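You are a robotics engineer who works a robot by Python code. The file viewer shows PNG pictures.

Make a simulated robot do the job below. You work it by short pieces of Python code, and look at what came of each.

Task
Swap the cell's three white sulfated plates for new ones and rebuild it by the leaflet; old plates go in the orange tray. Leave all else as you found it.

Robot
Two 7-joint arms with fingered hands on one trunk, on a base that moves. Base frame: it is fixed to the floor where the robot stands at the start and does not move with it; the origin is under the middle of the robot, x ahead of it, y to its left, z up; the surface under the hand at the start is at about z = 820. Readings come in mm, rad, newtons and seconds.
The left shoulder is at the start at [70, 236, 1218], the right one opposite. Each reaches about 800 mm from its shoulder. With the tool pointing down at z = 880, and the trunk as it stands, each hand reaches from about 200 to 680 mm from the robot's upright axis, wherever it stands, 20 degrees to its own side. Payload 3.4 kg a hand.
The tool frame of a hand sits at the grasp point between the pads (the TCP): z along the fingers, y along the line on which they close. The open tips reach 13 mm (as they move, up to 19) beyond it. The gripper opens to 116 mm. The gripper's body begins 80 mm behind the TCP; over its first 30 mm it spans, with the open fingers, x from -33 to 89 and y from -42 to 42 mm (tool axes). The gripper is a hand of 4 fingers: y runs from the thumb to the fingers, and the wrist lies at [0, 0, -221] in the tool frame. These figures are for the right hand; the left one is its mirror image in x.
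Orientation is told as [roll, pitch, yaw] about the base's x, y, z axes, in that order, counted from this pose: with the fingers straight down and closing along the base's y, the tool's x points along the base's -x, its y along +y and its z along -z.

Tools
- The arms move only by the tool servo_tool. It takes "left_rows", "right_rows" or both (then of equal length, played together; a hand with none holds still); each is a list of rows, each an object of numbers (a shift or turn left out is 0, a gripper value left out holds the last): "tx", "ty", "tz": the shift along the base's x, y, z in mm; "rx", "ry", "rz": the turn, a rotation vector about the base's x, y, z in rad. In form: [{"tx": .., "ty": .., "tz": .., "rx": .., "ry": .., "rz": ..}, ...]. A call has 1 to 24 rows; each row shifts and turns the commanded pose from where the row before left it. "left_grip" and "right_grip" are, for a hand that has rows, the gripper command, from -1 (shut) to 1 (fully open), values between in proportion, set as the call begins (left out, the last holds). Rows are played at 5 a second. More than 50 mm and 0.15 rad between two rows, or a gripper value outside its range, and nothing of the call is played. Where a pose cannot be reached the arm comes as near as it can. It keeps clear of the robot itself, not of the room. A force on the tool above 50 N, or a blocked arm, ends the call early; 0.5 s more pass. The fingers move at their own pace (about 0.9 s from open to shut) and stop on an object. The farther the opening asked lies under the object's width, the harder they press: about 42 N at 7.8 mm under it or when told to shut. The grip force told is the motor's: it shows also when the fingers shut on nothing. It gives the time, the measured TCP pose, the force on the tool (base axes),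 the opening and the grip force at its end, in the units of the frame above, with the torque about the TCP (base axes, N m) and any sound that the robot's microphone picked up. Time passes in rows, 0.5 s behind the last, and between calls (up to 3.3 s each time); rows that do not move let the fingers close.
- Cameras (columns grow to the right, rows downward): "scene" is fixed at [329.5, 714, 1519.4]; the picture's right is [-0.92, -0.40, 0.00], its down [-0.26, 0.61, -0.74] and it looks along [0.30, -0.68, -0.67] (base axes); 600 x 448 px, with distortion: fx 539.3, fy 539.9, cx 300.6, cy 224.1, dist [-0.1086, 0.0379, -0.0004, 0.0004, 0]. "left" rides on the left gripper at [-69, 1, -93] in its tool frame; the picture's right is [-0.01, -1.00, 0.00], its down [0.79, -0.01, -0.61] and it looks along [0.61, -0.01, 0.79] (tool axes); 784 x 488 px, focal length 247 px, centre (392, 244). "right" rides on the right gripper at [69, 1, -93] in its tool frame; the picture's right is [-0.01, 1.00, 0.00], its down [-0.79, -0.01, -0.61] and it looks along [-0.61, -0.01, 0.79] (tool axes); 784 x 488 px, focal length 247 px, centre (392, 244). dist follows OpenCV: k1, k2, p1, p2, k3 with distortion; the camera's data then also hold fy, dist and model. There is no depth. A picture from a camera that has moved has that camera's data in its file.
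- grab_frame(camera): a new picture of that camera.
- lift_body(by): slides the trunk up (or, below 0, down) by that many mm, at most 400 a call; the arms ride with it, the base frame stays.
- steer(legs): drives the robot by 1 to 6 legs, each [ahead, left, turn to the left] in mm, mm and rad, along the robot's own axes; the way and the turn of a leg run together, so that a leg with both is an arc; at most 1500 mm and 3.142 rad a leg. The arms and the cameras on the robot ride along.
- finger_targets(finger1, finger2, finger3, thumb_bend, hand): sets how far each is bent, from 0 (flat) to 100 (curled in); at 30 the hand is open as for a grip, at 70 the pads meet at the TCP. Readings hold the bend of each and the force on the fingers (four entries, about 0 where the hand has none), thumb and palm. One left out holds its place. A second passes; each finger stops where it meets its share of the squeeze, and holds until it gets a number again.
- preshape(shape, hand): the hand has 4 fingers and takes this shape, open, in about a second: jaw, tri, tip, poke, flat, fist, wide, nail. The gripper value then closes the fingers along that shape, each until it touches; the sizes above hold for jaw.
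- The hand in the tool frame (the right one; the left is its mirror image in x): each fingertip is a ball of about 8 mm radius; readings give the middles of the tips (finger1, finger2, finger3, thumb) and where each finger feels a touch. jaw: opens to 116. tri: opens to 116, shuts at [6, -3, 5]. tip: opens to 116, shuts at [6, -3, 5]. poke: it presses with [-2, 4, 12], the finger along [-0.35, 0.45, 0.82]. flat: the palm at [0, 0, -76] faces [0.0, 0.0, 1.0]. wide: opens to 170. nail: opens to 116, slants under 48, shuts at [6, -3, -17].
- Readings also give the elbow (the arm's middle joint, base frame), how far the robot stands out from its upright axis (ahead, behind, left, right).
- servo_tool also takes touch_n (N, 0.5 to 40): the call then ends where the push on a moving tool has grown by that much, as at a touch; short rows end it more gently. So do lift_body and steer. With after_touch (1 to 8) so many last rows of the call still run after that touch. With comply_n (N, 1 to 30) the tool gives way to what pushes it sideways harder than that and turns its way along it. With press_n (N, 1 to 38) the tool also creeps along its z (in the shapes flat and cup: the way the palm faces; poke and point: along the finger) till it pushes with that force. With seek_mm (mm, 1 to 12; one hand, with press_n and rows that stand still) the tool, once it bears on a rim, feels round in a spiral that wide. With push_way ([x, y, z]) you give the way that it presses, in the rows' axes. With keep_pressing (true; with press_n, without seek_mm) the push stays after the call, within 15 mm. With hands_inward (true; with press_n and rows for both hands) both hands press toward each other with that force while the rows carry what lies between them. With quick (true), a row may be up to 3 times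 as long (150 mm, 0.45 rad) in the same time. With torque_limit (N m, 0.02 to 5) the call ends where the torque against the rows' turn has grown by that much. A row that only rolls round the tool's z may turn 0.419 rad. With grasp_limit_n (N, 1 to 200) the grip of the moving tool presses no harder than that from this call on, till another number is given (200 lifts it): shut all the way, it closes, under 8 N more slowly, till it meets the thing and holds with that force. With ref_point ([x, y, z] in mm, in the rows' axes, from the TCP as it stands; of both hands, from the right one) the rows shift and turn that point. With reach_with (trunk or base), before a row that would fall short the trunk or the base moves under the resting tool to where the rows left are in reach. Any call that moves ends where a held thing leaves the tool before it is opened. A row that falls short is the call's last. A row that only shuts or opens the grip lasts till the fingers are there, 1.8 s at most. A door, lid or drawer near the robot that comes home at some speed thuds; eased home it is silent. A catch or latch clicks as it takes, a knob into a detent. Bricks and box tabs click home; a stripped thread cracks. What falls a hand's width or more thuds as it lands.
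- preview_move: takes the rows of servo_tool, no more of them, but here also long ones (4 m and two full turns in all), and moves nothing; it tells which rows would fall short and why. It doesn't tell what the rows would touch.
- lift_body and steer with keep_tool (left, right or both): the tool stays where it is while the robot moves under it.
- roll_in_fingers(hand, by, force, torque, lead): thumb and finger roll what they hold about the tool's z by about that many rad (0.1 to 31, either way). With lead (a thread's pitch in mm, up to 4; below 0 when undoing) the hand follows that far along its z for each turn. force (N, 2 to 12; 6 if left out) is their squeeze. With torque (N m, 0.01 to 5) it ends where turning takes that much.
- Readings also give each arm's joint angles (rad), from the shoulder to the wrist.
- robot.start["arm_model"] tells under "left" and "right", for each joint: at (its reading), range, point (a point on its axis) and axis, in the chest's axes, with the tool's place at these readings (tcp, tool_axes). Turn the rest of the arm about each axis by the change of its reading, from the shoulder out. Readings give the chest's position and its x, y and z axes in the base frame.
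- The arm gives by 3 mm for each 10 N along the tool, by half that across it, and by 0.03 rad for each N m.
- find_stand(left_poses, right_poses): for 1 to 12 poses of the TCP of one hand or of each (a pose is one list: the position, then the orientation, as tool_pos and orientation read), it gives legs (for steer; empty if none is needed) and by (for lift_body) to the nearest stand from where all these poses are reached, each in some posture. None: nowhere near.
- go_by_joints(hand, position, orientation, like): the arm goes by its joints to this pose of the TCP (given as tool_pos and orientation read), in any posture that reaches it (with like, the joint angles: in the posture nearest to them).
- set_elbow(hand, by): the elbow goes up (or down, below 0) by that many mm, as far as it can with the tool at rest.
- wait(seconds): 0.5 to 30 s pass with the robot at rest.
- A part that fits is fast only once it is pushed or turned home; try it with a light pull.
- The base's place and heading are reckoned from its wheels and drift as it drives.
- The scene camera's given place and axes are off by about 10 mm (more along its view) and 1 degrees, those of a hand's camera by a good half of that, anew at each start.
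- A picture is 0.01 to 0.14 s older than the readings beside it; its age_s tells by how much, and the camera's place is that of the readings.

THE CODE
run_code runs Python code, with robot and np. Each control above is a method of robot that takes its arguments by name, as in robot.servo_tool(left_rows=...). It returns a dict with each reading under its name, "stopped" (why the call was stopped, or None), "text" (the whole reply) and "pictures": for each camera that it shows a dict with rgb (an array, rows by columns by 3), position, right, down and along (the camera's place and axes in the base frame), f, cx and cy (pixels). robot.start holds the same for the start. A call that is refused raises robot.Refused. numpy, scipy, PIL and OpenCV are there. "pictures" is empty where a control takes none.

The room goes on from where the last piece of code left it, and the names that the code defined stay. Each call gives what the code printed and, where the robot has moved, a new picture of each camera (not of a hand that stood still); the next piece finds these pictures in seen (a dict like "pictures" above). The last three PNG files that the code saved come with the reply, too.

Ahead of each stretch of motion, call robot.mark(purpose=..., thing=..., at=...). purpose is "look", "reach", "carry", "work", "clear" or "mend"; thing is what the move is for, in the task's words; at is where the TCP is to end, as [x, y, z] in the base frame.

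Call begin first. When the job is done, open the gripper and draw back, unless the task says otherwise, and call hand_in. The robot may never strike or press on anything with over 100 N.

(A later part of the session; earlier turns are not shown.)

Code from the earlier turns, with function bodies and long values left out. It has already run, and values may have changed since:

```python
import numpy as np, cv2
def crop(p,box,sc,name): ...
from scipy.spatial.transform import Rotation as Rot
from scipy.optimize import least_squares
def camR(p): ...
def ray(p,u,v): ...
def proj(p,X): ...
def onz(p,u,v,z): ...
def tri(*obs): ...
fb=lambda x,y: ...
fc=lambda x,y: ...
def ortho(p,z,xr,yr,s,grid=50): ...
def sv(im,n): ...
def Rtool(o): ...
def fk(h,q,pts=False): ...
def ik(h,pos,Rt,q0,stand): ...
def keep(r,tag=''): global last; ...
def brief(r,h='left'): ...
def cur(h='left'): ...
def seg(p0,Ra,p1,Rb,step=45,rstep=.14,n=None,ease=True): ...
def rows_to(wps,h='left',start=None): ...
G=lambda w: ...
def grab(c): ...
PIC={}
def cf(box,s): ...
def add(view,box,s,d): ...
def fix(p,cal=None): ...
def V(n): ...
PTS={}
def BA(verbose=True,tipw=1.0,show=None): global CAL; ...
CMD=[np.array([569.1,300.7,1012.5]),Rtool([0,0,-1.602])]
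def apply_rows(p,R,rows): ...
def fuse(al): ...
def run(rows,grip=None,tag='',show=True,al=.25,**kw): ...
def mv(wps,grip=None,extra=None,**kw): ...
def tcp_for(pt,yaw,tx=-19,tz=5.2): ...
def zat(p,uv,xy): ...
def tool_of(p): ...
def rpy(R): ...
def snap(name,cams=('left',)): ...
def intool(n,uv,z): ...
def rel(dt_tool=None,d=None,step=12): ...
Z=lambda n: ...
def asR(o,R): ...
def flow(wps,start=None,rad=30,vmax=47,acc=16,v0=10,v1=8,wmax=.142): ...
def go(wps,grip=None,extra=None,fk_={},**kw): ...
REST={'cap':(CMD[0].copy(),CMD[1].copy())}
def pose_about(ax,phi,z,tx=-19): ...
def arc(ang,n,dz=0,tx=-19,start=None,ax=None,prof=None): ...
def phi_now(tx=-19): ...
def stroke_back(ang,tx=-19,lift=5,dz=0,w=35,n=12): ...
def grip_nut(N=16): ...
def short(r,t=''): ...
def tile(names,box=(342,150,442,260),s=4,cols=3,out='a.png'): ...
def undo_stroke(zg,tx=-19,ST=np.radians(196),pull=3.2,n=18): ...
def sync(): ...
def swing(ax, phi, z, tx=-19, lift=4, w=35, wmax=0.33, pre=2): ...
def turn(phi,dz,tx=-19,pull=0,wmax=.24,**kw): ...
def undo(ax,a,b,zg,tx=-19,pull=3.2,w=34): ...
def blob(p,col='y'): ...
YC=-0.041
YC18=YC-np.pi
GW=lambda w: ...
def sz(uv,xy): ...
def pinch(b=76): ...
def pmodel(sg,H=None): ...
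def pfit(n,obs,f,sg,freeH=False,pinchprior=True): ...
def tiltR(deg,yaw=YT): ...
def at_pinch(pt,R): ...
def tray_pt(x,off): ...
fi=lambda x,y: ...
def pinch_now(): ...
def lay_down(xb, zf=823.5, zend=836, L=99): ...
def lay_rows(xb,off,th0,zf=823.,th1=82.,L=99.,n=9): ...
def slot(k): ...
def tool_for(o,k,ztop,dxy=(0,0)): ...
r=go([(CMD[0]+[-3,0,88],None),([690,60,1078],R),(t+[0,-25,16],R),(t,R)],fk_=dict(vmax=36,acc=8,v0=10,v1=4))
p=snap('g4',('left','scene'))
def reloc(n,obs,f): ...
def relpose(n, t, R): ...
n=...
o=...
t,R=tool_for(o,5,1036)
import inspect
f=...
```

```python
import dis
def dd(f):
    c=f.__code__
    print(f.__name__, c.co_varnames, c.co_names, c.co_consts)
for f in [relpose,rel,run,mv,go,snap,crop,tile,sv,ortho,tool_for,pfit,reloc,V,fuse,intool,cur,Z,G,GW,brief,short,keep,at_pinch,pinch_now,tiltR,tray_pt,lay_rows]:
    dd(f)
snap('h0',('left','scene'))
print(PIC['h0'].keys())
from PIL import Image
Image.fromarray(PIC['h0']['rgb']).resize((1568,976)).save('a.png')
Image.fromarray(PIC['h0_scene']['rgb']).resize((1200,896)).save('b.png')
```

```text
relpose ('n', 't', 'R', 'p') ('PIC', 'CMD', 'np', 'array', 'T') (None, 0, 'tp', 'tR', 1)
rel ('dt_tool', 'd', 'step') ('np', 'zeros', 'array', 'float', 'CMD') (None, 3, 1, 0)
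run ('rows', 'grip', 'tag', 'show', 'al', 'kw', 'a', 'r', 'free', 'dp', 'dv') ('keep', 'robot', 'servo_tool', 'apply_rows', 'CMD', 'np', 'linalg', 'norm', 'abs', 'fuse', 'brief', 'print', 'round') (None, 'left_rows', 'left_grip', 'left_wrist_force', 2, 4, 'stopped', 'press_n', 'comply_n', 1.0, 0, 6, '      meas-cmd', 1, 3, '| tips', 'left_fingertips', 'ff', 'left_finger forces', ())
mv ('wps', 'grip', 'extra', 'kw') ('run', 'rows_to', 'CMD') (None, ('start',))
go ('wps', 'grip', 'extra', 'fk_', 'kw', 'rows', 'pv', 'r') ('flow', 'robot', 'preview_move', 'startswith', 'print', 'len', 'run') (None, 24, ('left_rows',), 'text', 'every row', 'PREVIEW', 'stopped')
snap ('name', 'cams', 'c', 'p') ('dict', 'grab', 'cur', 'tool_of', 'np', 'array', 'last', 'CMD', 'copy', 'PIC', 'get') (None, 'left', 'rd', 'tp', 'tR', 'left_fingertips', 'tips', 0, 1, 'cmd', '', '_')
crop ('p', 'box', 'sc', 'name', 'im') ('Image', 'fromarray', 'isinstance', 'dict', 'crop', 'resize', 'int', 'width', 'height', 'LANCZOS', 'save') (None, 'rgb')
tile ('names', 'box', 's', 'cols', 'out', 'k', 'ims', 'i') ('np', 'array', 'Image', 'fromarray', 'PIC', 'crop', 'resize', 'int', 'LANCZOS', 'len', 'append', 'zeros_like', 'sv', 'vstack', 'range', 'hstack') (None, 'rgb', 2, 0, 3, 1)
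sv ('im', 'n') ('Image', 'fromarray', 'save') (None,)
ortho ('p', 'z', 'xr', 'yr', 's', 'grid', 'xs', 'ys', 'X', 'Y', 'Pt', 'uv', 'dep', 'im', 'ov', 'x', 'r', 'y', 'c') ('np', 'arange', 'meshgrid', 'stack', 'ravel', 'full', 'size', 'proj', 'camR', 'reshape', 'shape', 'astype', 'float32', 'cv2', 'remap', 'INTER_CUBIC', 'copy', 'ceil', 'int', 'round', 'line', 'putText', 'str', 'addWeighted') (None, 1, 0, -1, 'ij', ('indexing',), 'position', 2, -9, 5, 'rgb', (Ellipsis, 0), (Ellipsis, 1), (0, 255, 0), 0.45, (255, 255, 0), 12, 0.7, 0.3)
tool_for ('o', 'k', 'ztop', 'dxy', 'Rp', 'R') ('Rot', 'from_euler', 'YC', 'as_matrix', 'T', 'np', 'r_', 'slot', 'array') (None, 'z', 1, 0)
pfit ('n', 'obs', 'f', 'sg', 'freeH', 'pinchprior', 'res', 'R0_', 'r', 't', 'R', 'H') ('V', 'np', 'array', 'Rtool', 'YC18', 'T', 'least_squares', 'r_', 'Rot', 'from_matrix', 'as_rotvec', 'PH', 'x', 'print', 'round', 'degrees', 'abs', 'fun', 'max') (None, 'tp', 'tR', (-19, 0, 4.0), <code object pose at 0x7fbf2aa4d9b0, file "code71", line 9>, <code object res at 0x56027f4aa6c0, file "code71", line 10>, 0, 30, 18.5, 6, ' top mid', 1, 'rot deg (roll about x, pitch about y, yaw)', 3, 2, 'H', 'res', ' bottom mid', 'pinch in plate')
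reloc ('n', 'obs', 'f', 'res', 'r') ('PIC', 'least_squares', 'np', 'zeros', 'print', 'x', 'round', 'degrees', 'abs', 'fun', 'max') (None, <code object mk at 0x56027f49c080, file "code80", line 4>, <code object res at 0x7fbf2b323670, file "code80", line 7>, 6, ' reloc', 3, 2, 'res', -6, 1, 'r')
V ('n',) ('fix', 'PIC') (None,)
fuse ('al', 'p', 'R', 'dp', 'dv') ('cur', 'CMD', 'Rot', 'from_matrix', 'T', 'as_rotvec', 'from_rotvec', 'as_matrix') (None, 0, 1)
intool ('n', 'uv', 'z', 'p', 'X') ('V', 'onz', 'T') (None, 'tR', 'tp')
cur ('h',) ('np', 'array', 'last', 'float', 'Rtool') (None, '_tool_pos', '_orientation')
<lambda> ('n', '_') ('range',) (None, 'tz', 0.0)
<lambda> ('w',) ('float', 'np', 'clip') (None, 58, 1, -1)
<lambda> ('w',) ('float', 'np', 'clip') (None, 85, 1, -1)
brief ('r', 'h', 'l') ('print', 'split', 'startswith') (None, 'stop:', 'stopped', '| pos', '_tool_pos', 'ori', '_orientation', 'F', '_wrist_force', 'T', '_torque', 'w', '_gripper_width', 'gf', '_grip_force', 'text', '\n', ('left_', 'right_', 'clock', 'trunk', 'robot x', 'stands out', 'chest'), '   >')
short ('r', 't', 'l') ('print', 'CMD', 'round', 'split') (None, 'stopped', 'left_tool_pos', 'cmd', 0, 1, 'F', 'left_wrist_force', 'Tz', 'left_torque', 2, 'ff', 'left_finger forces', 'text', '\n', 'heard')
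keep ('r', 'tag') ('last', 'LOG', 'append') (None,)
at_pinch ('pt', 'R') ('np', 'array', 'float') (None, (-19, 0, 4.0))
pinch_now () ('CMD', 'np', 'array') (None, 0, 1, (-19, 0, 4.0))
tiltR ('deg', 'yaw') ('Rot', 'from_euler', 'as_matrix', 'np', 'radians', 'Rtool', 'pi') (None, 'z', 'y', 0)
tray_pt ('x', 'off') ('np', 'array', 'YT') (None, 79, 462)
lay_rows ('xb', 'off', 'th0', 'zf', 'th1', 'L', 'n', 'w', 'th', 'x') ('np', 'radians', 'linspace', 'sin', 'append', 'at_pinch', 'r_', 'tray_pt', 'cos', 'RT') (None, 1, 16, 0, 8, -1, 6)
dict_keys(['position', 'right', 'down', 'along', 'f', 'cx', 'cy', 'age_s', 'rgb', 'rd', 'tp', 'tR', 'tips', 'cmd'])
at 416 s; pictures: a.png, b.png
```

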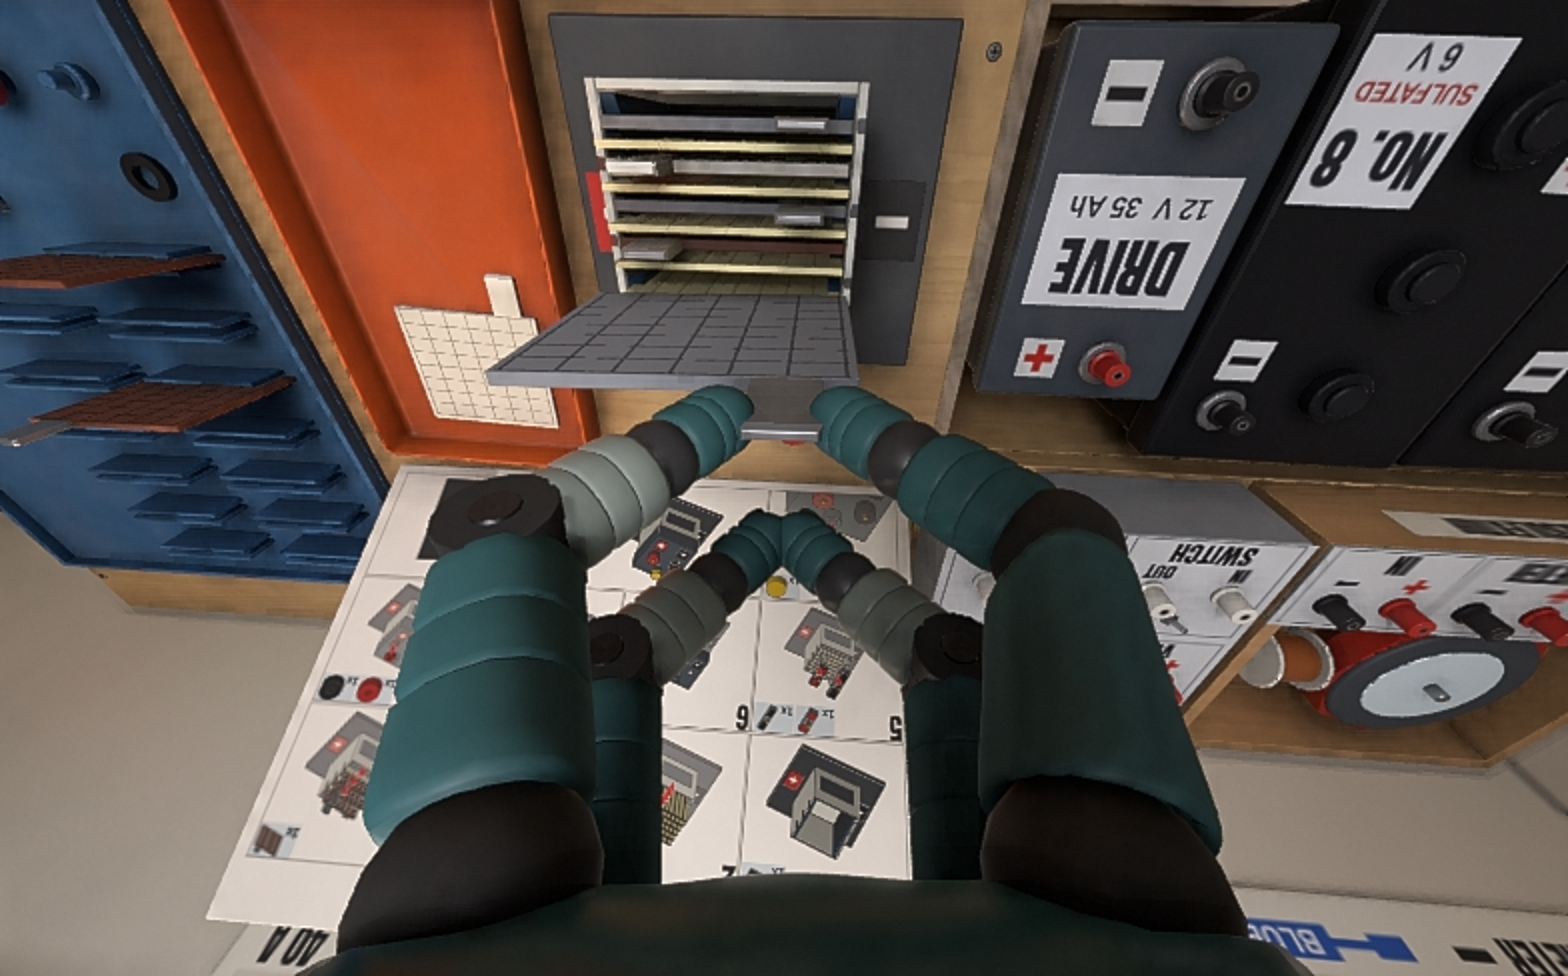

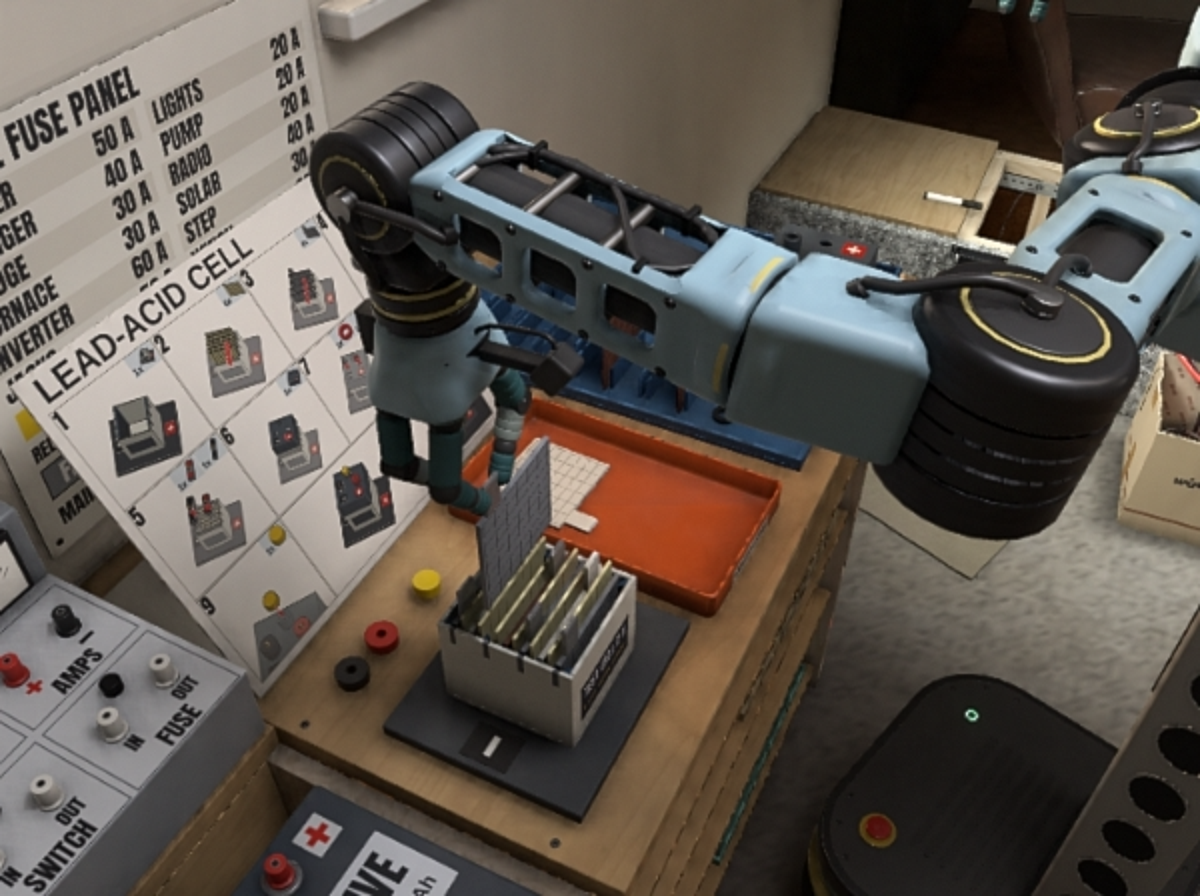

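```python
p_,R_=relpose(n,t,R)
print(p_,CMD[0])
r=mv([(p_+np.array([0,0,-8]),R_,8),(p_+np.array([0,0,-19]),R_,6)],touch_n=3)
snap('h1',('left','scene'))
crop(PIC['h1'],(230,20,470,230),6,'a.png')
crop(PIC['h1_scene'],(200,200,340,380),6,'b.png')
```

```text
[ 603.83  300.52 1057.56] [ 602.24  302.65 1057.4 ]
stop: None | pos [603.0, 300.4, 1038.9] ori [0.06, -0.036, 3.107] F [-0.3, 0.1, -2.1] T [0.06, -0.04, 0.0] w 9.1 gf 34.1
   > left joints allow a turn about the tool's z of: [1.571, -4.363]
      meas-cmd [-0.8 -0.1  0.3] [-0.   -0.01  0.  ] | tips [[-19.2, 13.6, 4.0], [18.7, 6.0, 4.1], [18.8, -3.4, 4.1], [-18.8, -11.8, 2.7]] ff [31.9, 0.1, 0.0, 0.1, 31.8, 0.0]
at 417 s; pictures: scene, left, a.png, b.png
```

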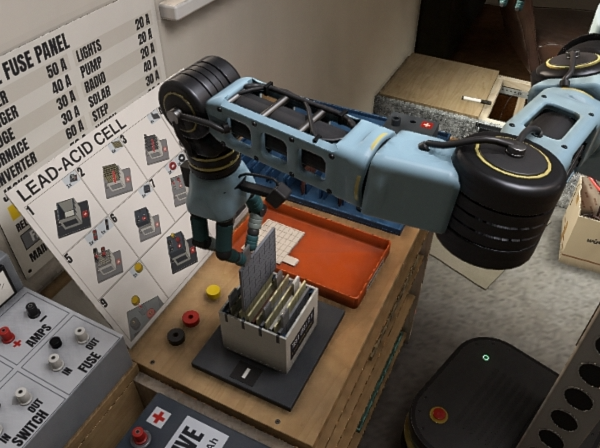

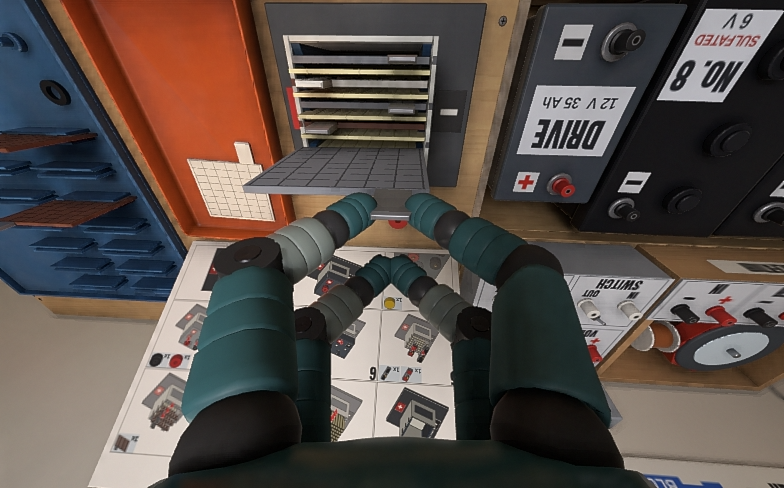

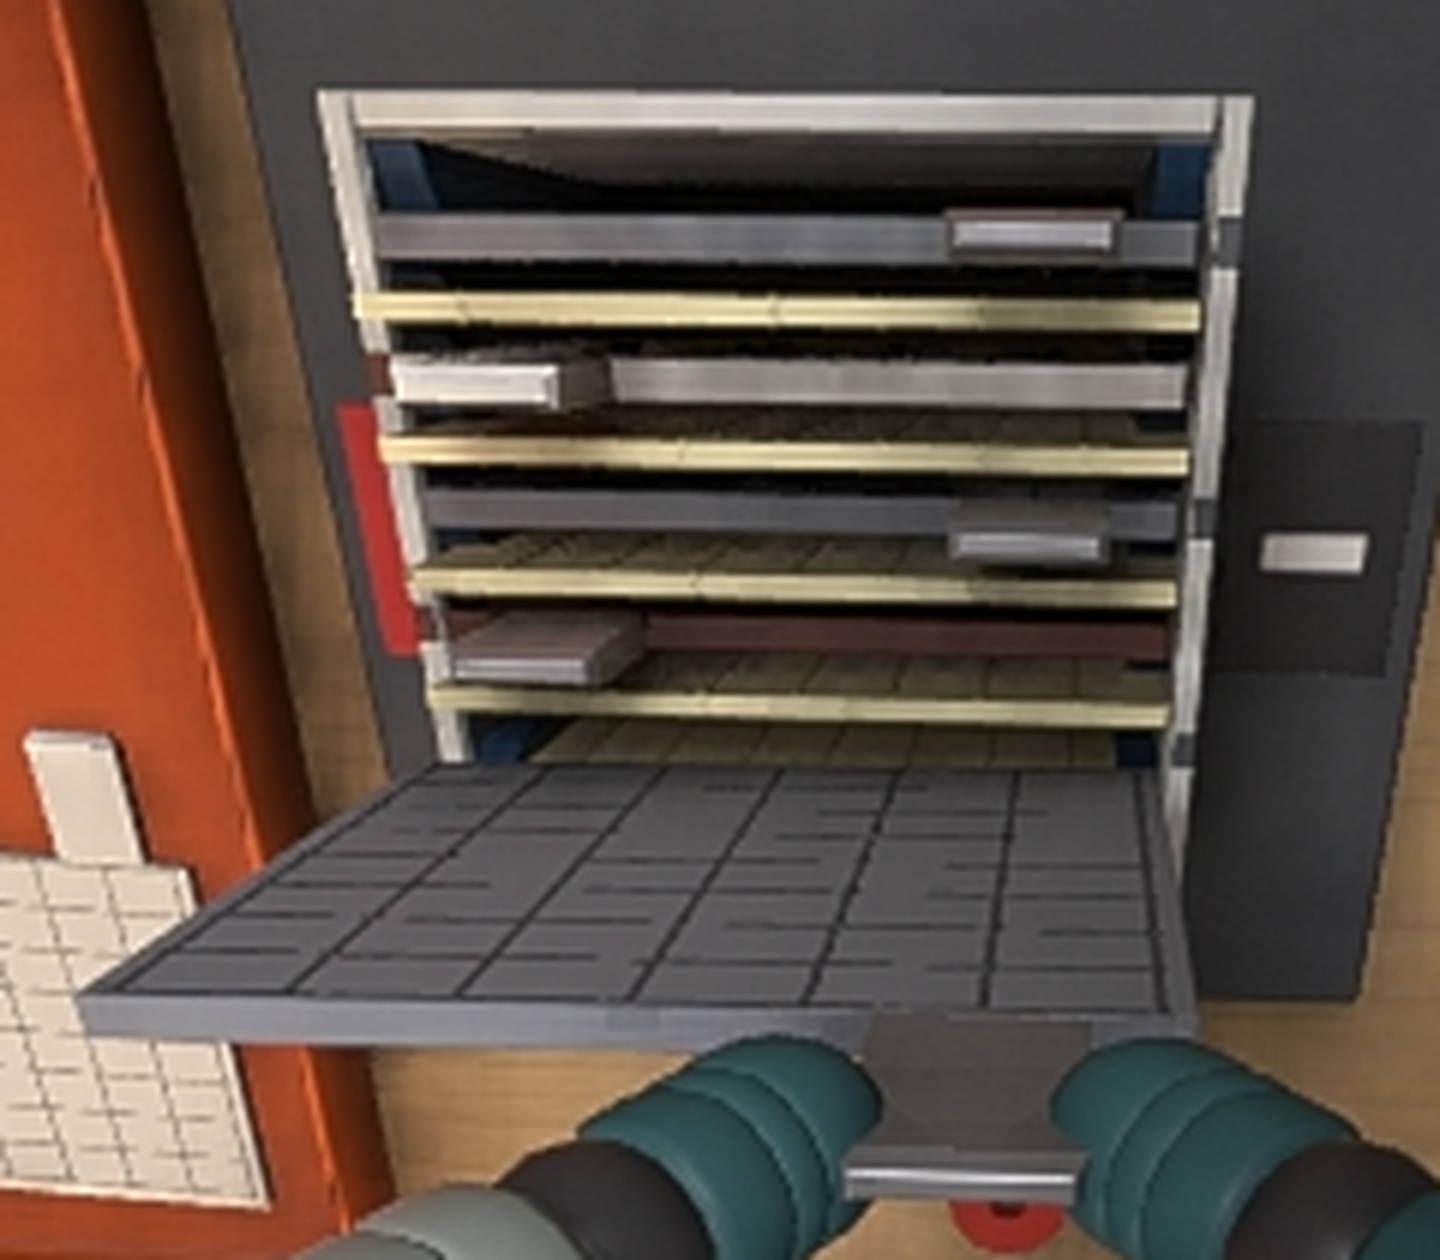

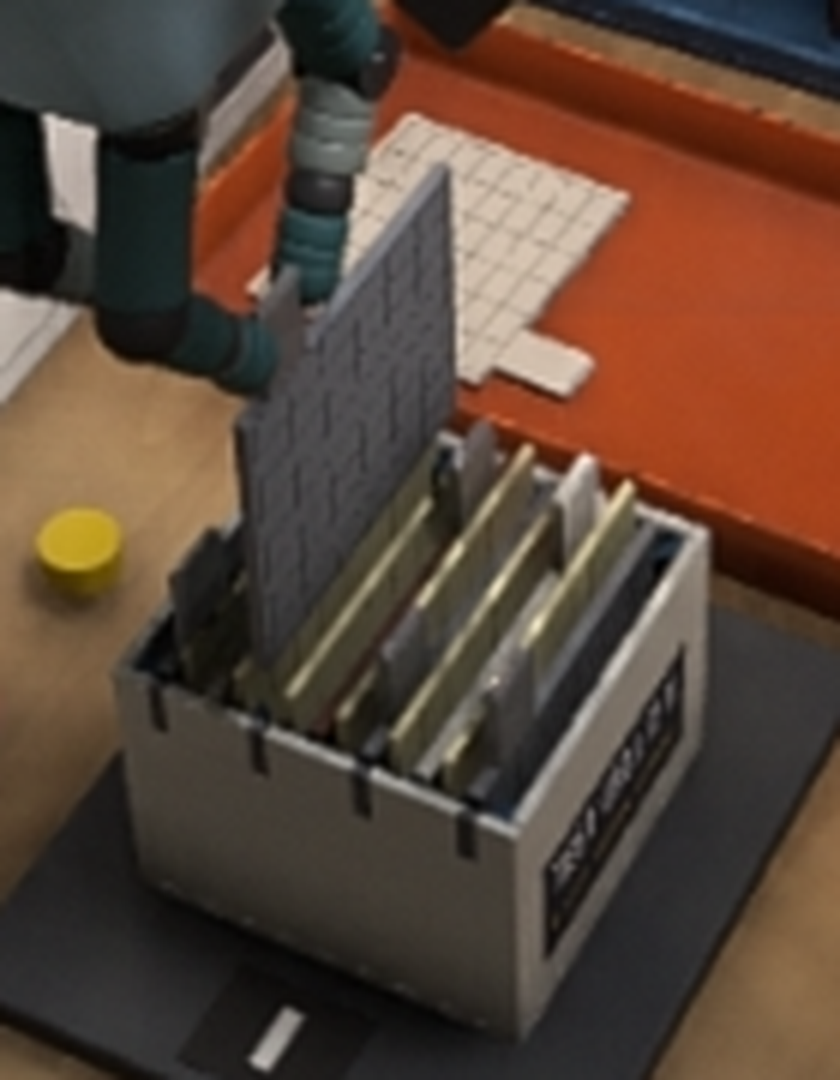

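```python
p0,R0=CMD[0].copy(),CMD[1].copy()
r=mv([(p0+np.array([0,0,-30]),R0,5),(np.r_[p0[:2],950],R0,8)],touch_n=3.5)
snap('h2',('left','scene'))
crop(PIC['h2'],(200,0,500,280),5,'a.png')
crop(PIC['h2_scene'],(200,200,340,380),6,'b.png')
```

```text
stop: None | pos [603.2, 301.1, 950.3] ori [0.06, -0.036, 3.107] F [-0.3, 1.0, -1.8] T [0.06, -0.02, 0.0] w 9.0 gf 34.5
   > left joints allow a turn about the tool's z of: [1.571, -4.363]
      meas-cmd [-0.4  0.6  0.3] [0.06 0.09 3.11] | tips [[-18.6, 13.8, 3.0], [18.7, 6.0, 4.1], [18.8, -3.4, 4.1], [-17.6, -13.6, 3.7]] ff [32.5, 0.0, 0.0, 0.1, 32.7, 0.1]
at 422 s; pictures: scene, left, a.png, b.png
```

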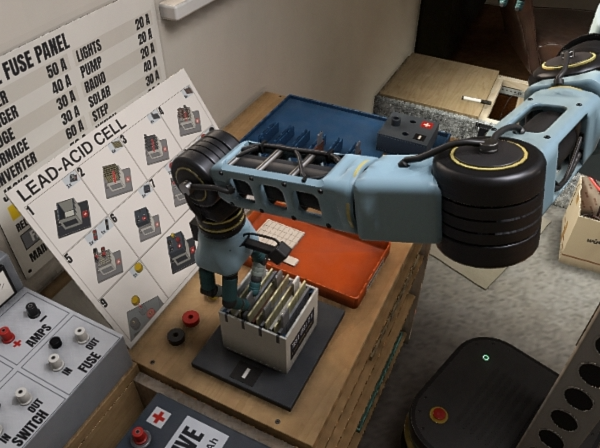

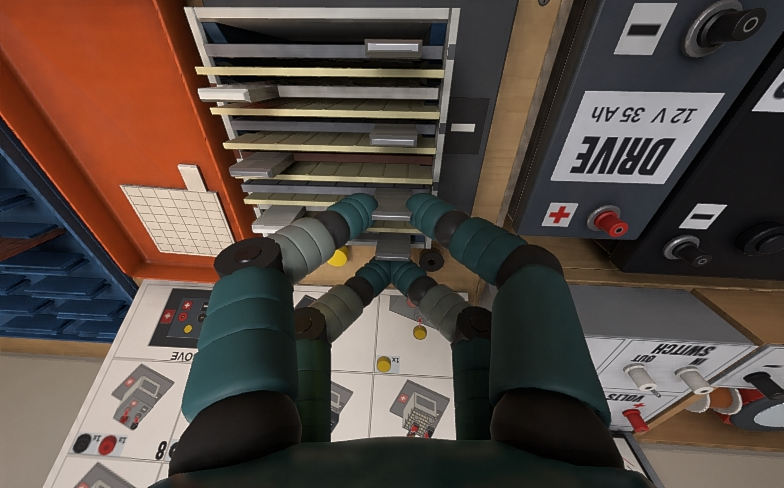

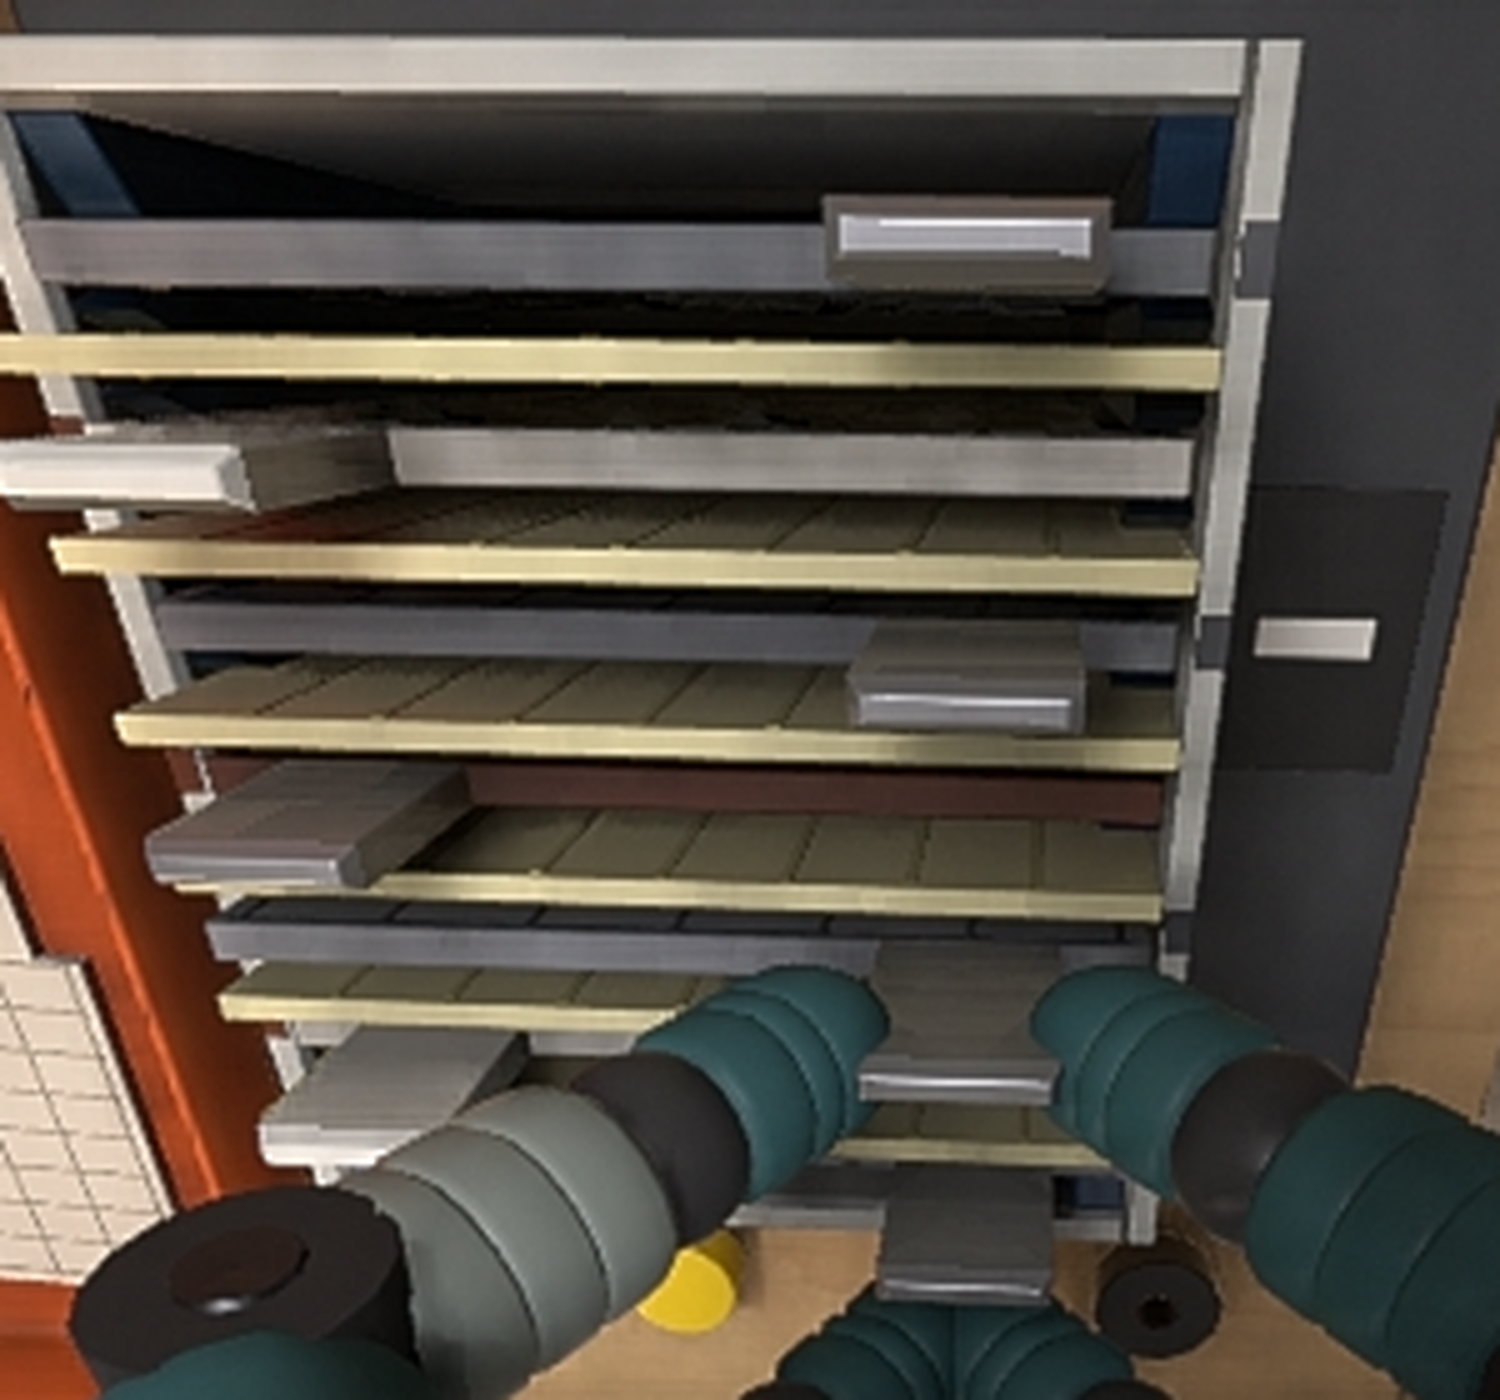

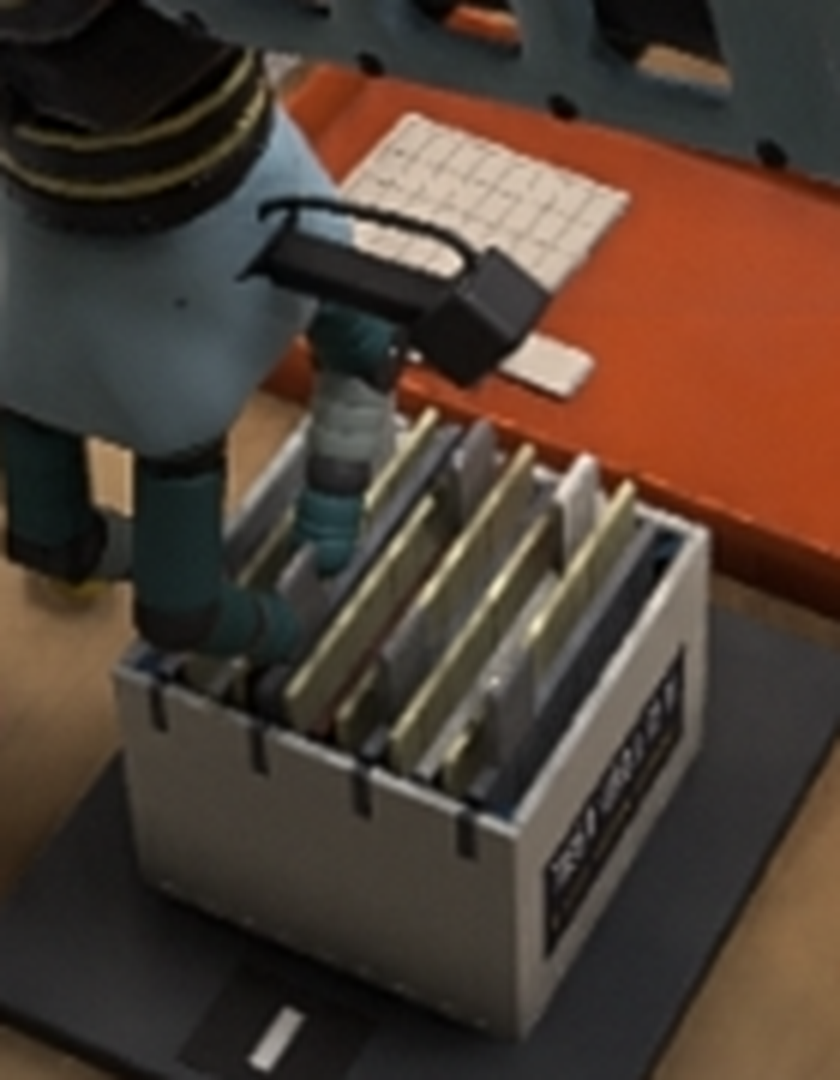

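```python
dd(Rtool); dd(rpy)
print(R0); print(CMD); print(cur())
names=set()
import types
for k,v in list(globals().items()):
    if isinstance(v,types.FunctionType):
        def walk(c):
            names.update(c.co_names)
            for x in c.co_consts:
                if isinstance(x,types.CodeType): walk(x)
        walk(v.__code__)
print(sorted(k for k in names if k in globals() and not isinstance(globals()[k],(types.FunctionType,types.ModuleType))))
```

```text
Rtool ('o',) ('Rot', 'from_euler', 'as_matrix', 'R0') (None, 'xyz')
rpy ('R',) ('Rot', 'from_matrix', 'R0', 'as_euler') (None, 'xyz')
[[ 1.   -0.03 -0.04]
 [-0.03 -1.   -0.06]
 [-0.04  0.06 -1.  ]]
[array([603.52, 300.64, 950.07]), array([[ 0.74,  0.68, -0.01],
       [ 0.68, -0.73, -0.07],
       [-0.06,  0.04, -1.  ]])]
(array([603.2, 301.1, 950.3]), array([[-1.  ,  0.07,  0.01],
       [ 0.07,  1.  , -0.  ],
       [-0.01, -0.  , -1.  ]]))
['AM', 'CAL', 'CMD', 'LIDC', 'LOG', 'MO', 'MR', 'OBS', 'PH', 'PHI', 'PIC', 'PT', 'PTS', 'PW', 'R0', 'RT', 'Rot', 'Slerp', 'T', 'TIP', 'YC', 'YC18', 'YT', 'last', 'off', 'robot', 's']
at 422 s; pictures: none, as the robot has not moved
```

```python
Rsave=R0.copy()
R0=np.diag([-1.,1.,-1.])
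CMD[1]=Rsave
print(cur(),CMD)
print(Rot.from_matrix(cur()[1]@CMD[1].T).as_rotvec())
assert np.linalg.norm(Rot.from_matrix(cur()[1]@CMD[1].T).as_rotvec())<0.02
pa=CMD[0].copy()
r=mv([(np.r_[pa[:2],943],None,3.5),(np.r_[pa[:2],938.5],None,1.5)],touch_n=4.5)
snap('h2',('left','scene'))
crop(PIC['h2'],(200,0,500,280),5,'a.png')
```

```text
(array([603.2, 301.1, 950.3]), array([[ 1.  , -0.03, -0.04],
       [-0.03, -1.  , -0.06],
       [-0.04,  0.06, -1.  ]])) [array([603.52, 300.64, 950.07]), array([[ 1.  , -0.03, -0.04],
       [-0.03, -1.  , -0.06],
       [-0.04,  0.06, -1.  ]])]
[-0. -0.  0.]
stop: stopped in row 6 (left hand): the force on the tool changed by as much as was asked; the commanded pose now lies on the row's line, as far along as the tool got | pos [604.5, 300.6, 942.1] ori [0.057, -0.039, 3.107] F [0.1, 0.9, 0.7] T [0.08, 0.0, -0.03] w 9.1 gf 34.0
   > left joints allow a turn about the tool's z of: [1.396, -4.363]
   > stopped in row 6 (left hand): the force on the tool changed by as much as was asked; the commanded pose now lies on the row's line, as far along as the tool got
      meas-cmd [ 1.  -0.   3.6] [ 0. -0.  0.] | tips [[-18.6, 13.8, 3.0], [18.7, 6.0, 4.1], [18.8, -3.4, 4.1], [-17.6, -13.6, 3.7]] ff [33.7, 0.0, 0.1, 0.0, 34.5, 0.0]
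at 423 s; pictures: scene, left, a.png
```

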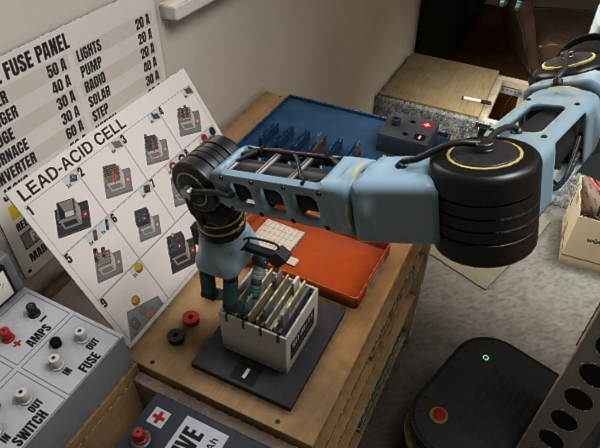

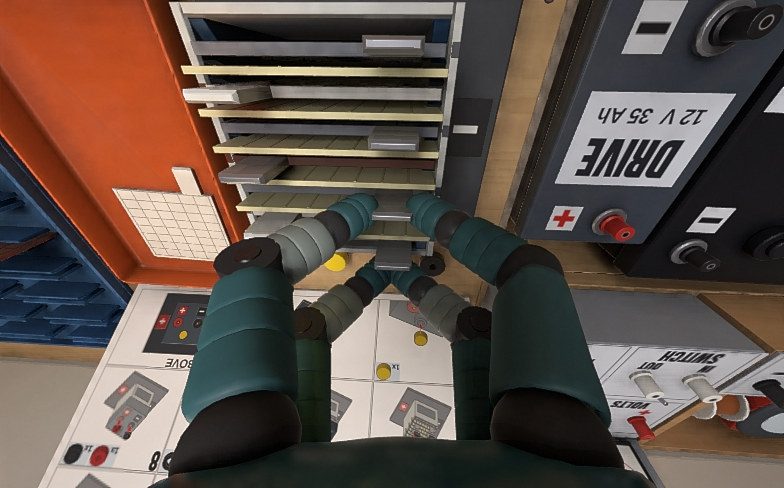

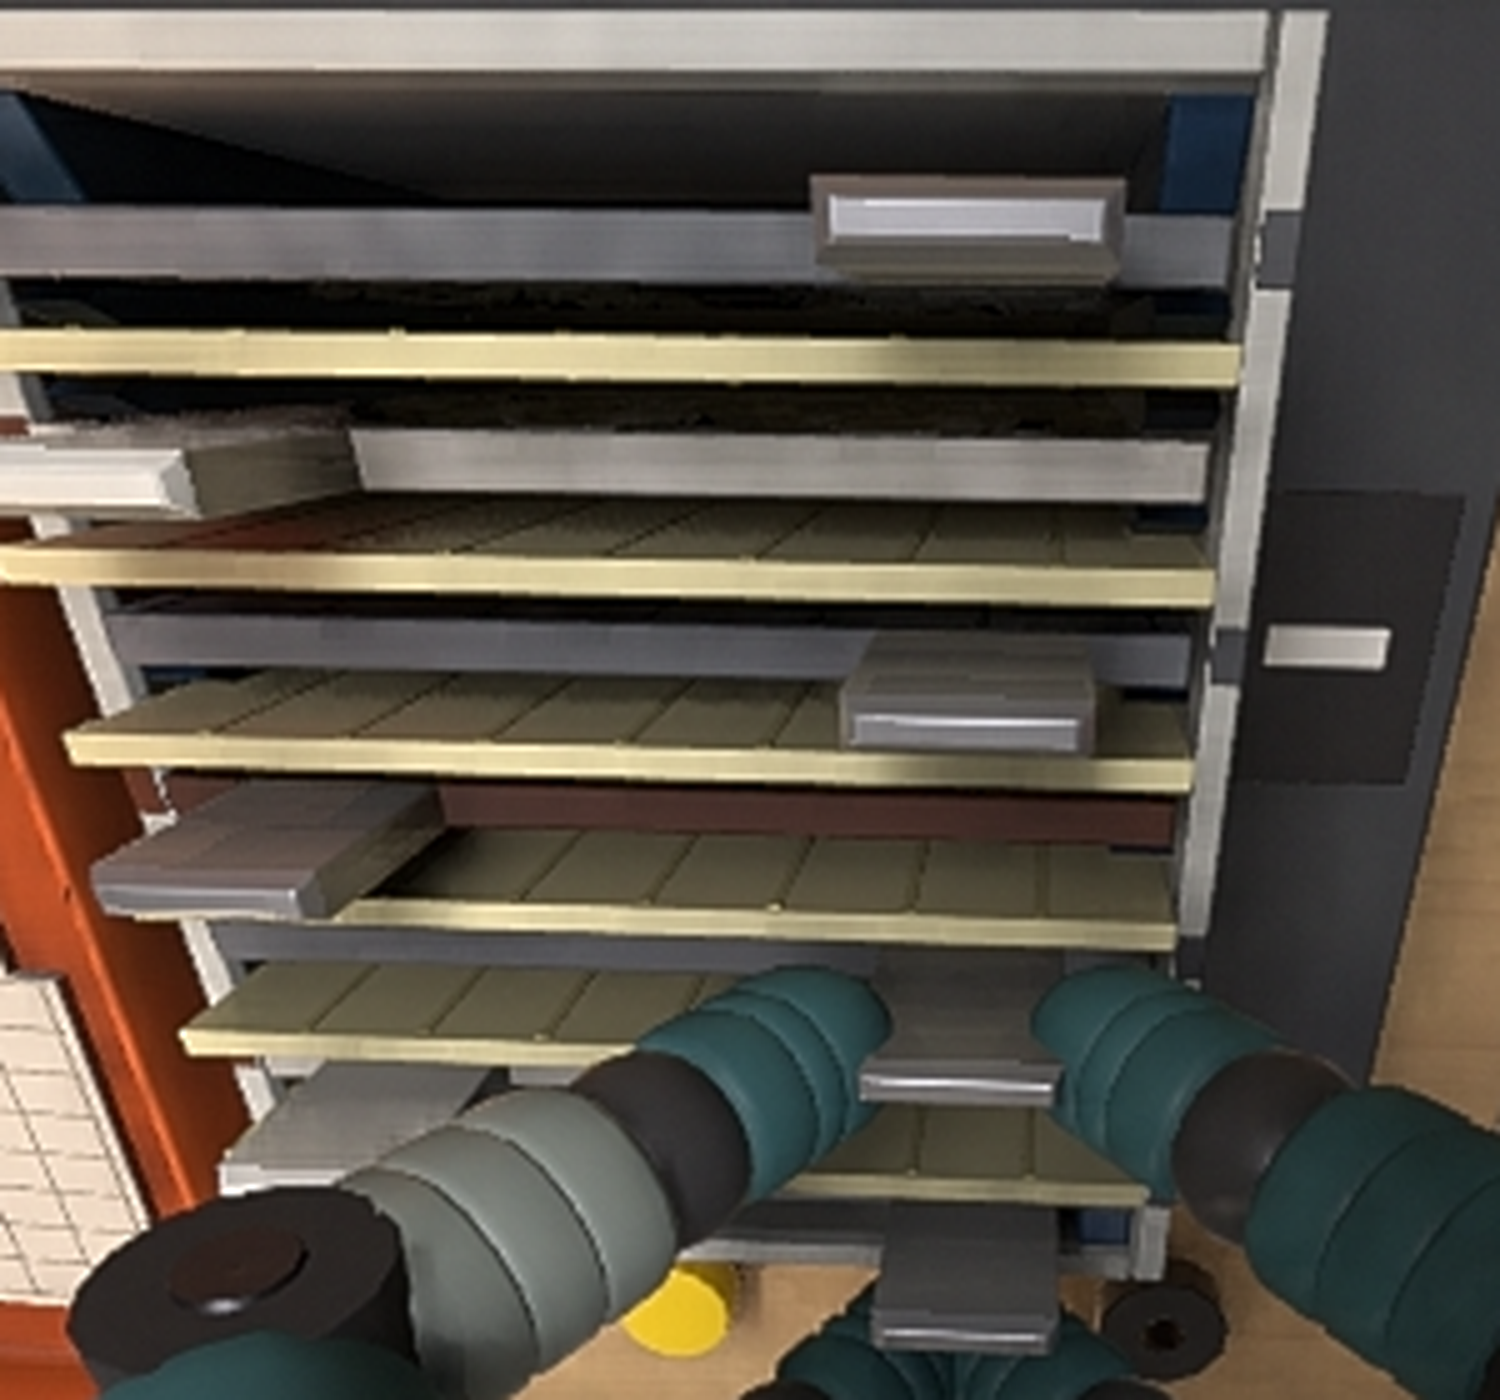

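```python
print(CMD[0],cur()[0])
fuse(1.0)
RU=Rtool([0,0,YC18])
robot.mark(purpose='clear',thing='new grey plate',at=[604,300,963])
r=run(Z(2),GW(30))
g6=at_pinch(np.array([595.0,241.5,938.5]),RU)
print(g6)
robot.mark(purpose='reach',thing='white sulfated plate (6th slot)',at=list(map(float,g6)))
pa=CMD[0].copy()
r=go([(np.r_[pa[:2],965],None),(np.r_[g6[:2],965],RU),(np.r_[g6[:2],960],RU)],fk_=dict(rad=8,vmax=25,acc=8,v0=6,v1=4))
snap('w6',('left','scene'))
crop(PIC['w6'],(300,60,560,300),5,'a.png')
crop(PIC['w6_scene'],(200,200,340,380),6,'b.png')
```

```text
[604.5 300.6 942.1] [604.5 300.6 942.1]
stop: None | pos [604.5, 300.4, 942.1] ori [0.062, -0.038, 3.107] F [-0.6, 0.1, 0.0] T [0.03, -0.02, 0.0] w 28.9 gf 0.0
   > left joints allow a turn about the tool's z of: [1.396, -4.363]
      meas-cmd [ 0.  -0.2  0. ] [-0.01 -0.    0.  ] | tips [[-19.0, 24.6, 3.5], [19.2, 21.5, 4.8], [18.6, -23.0, 5.4], [-19.0, -23.1, 4.5]] ff [0.0, 0.1, 0.0, 0.1, 0.0, 0.0]
[613.98 240.72 942.5 ]
stop: None | pos [613.1, 240.2, 961.7] ori [0.004, -0.001, 3.1] F [-1.1, 0.5, -0.1] T [-0.02, 0.0, 0.01] w 28.7 gf 0.0
   > left joints allow a turn about the tool's z of: [1.745, -4.189]
      meas-cmd [-0.9 -0.5  1.7] [-0.  0. -0.] | tips [[-18.8, 22.6, 3.7], [18.9, 22.8, 4.9], [18.6, -23.0, 5.4], [-19.0, -23.1, 4.5]] ff [0.0, 0.1, 0.0, 0.0, 0.0, 0.0]
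at 426 s; pictures: scene, left, a.png, b.png
```

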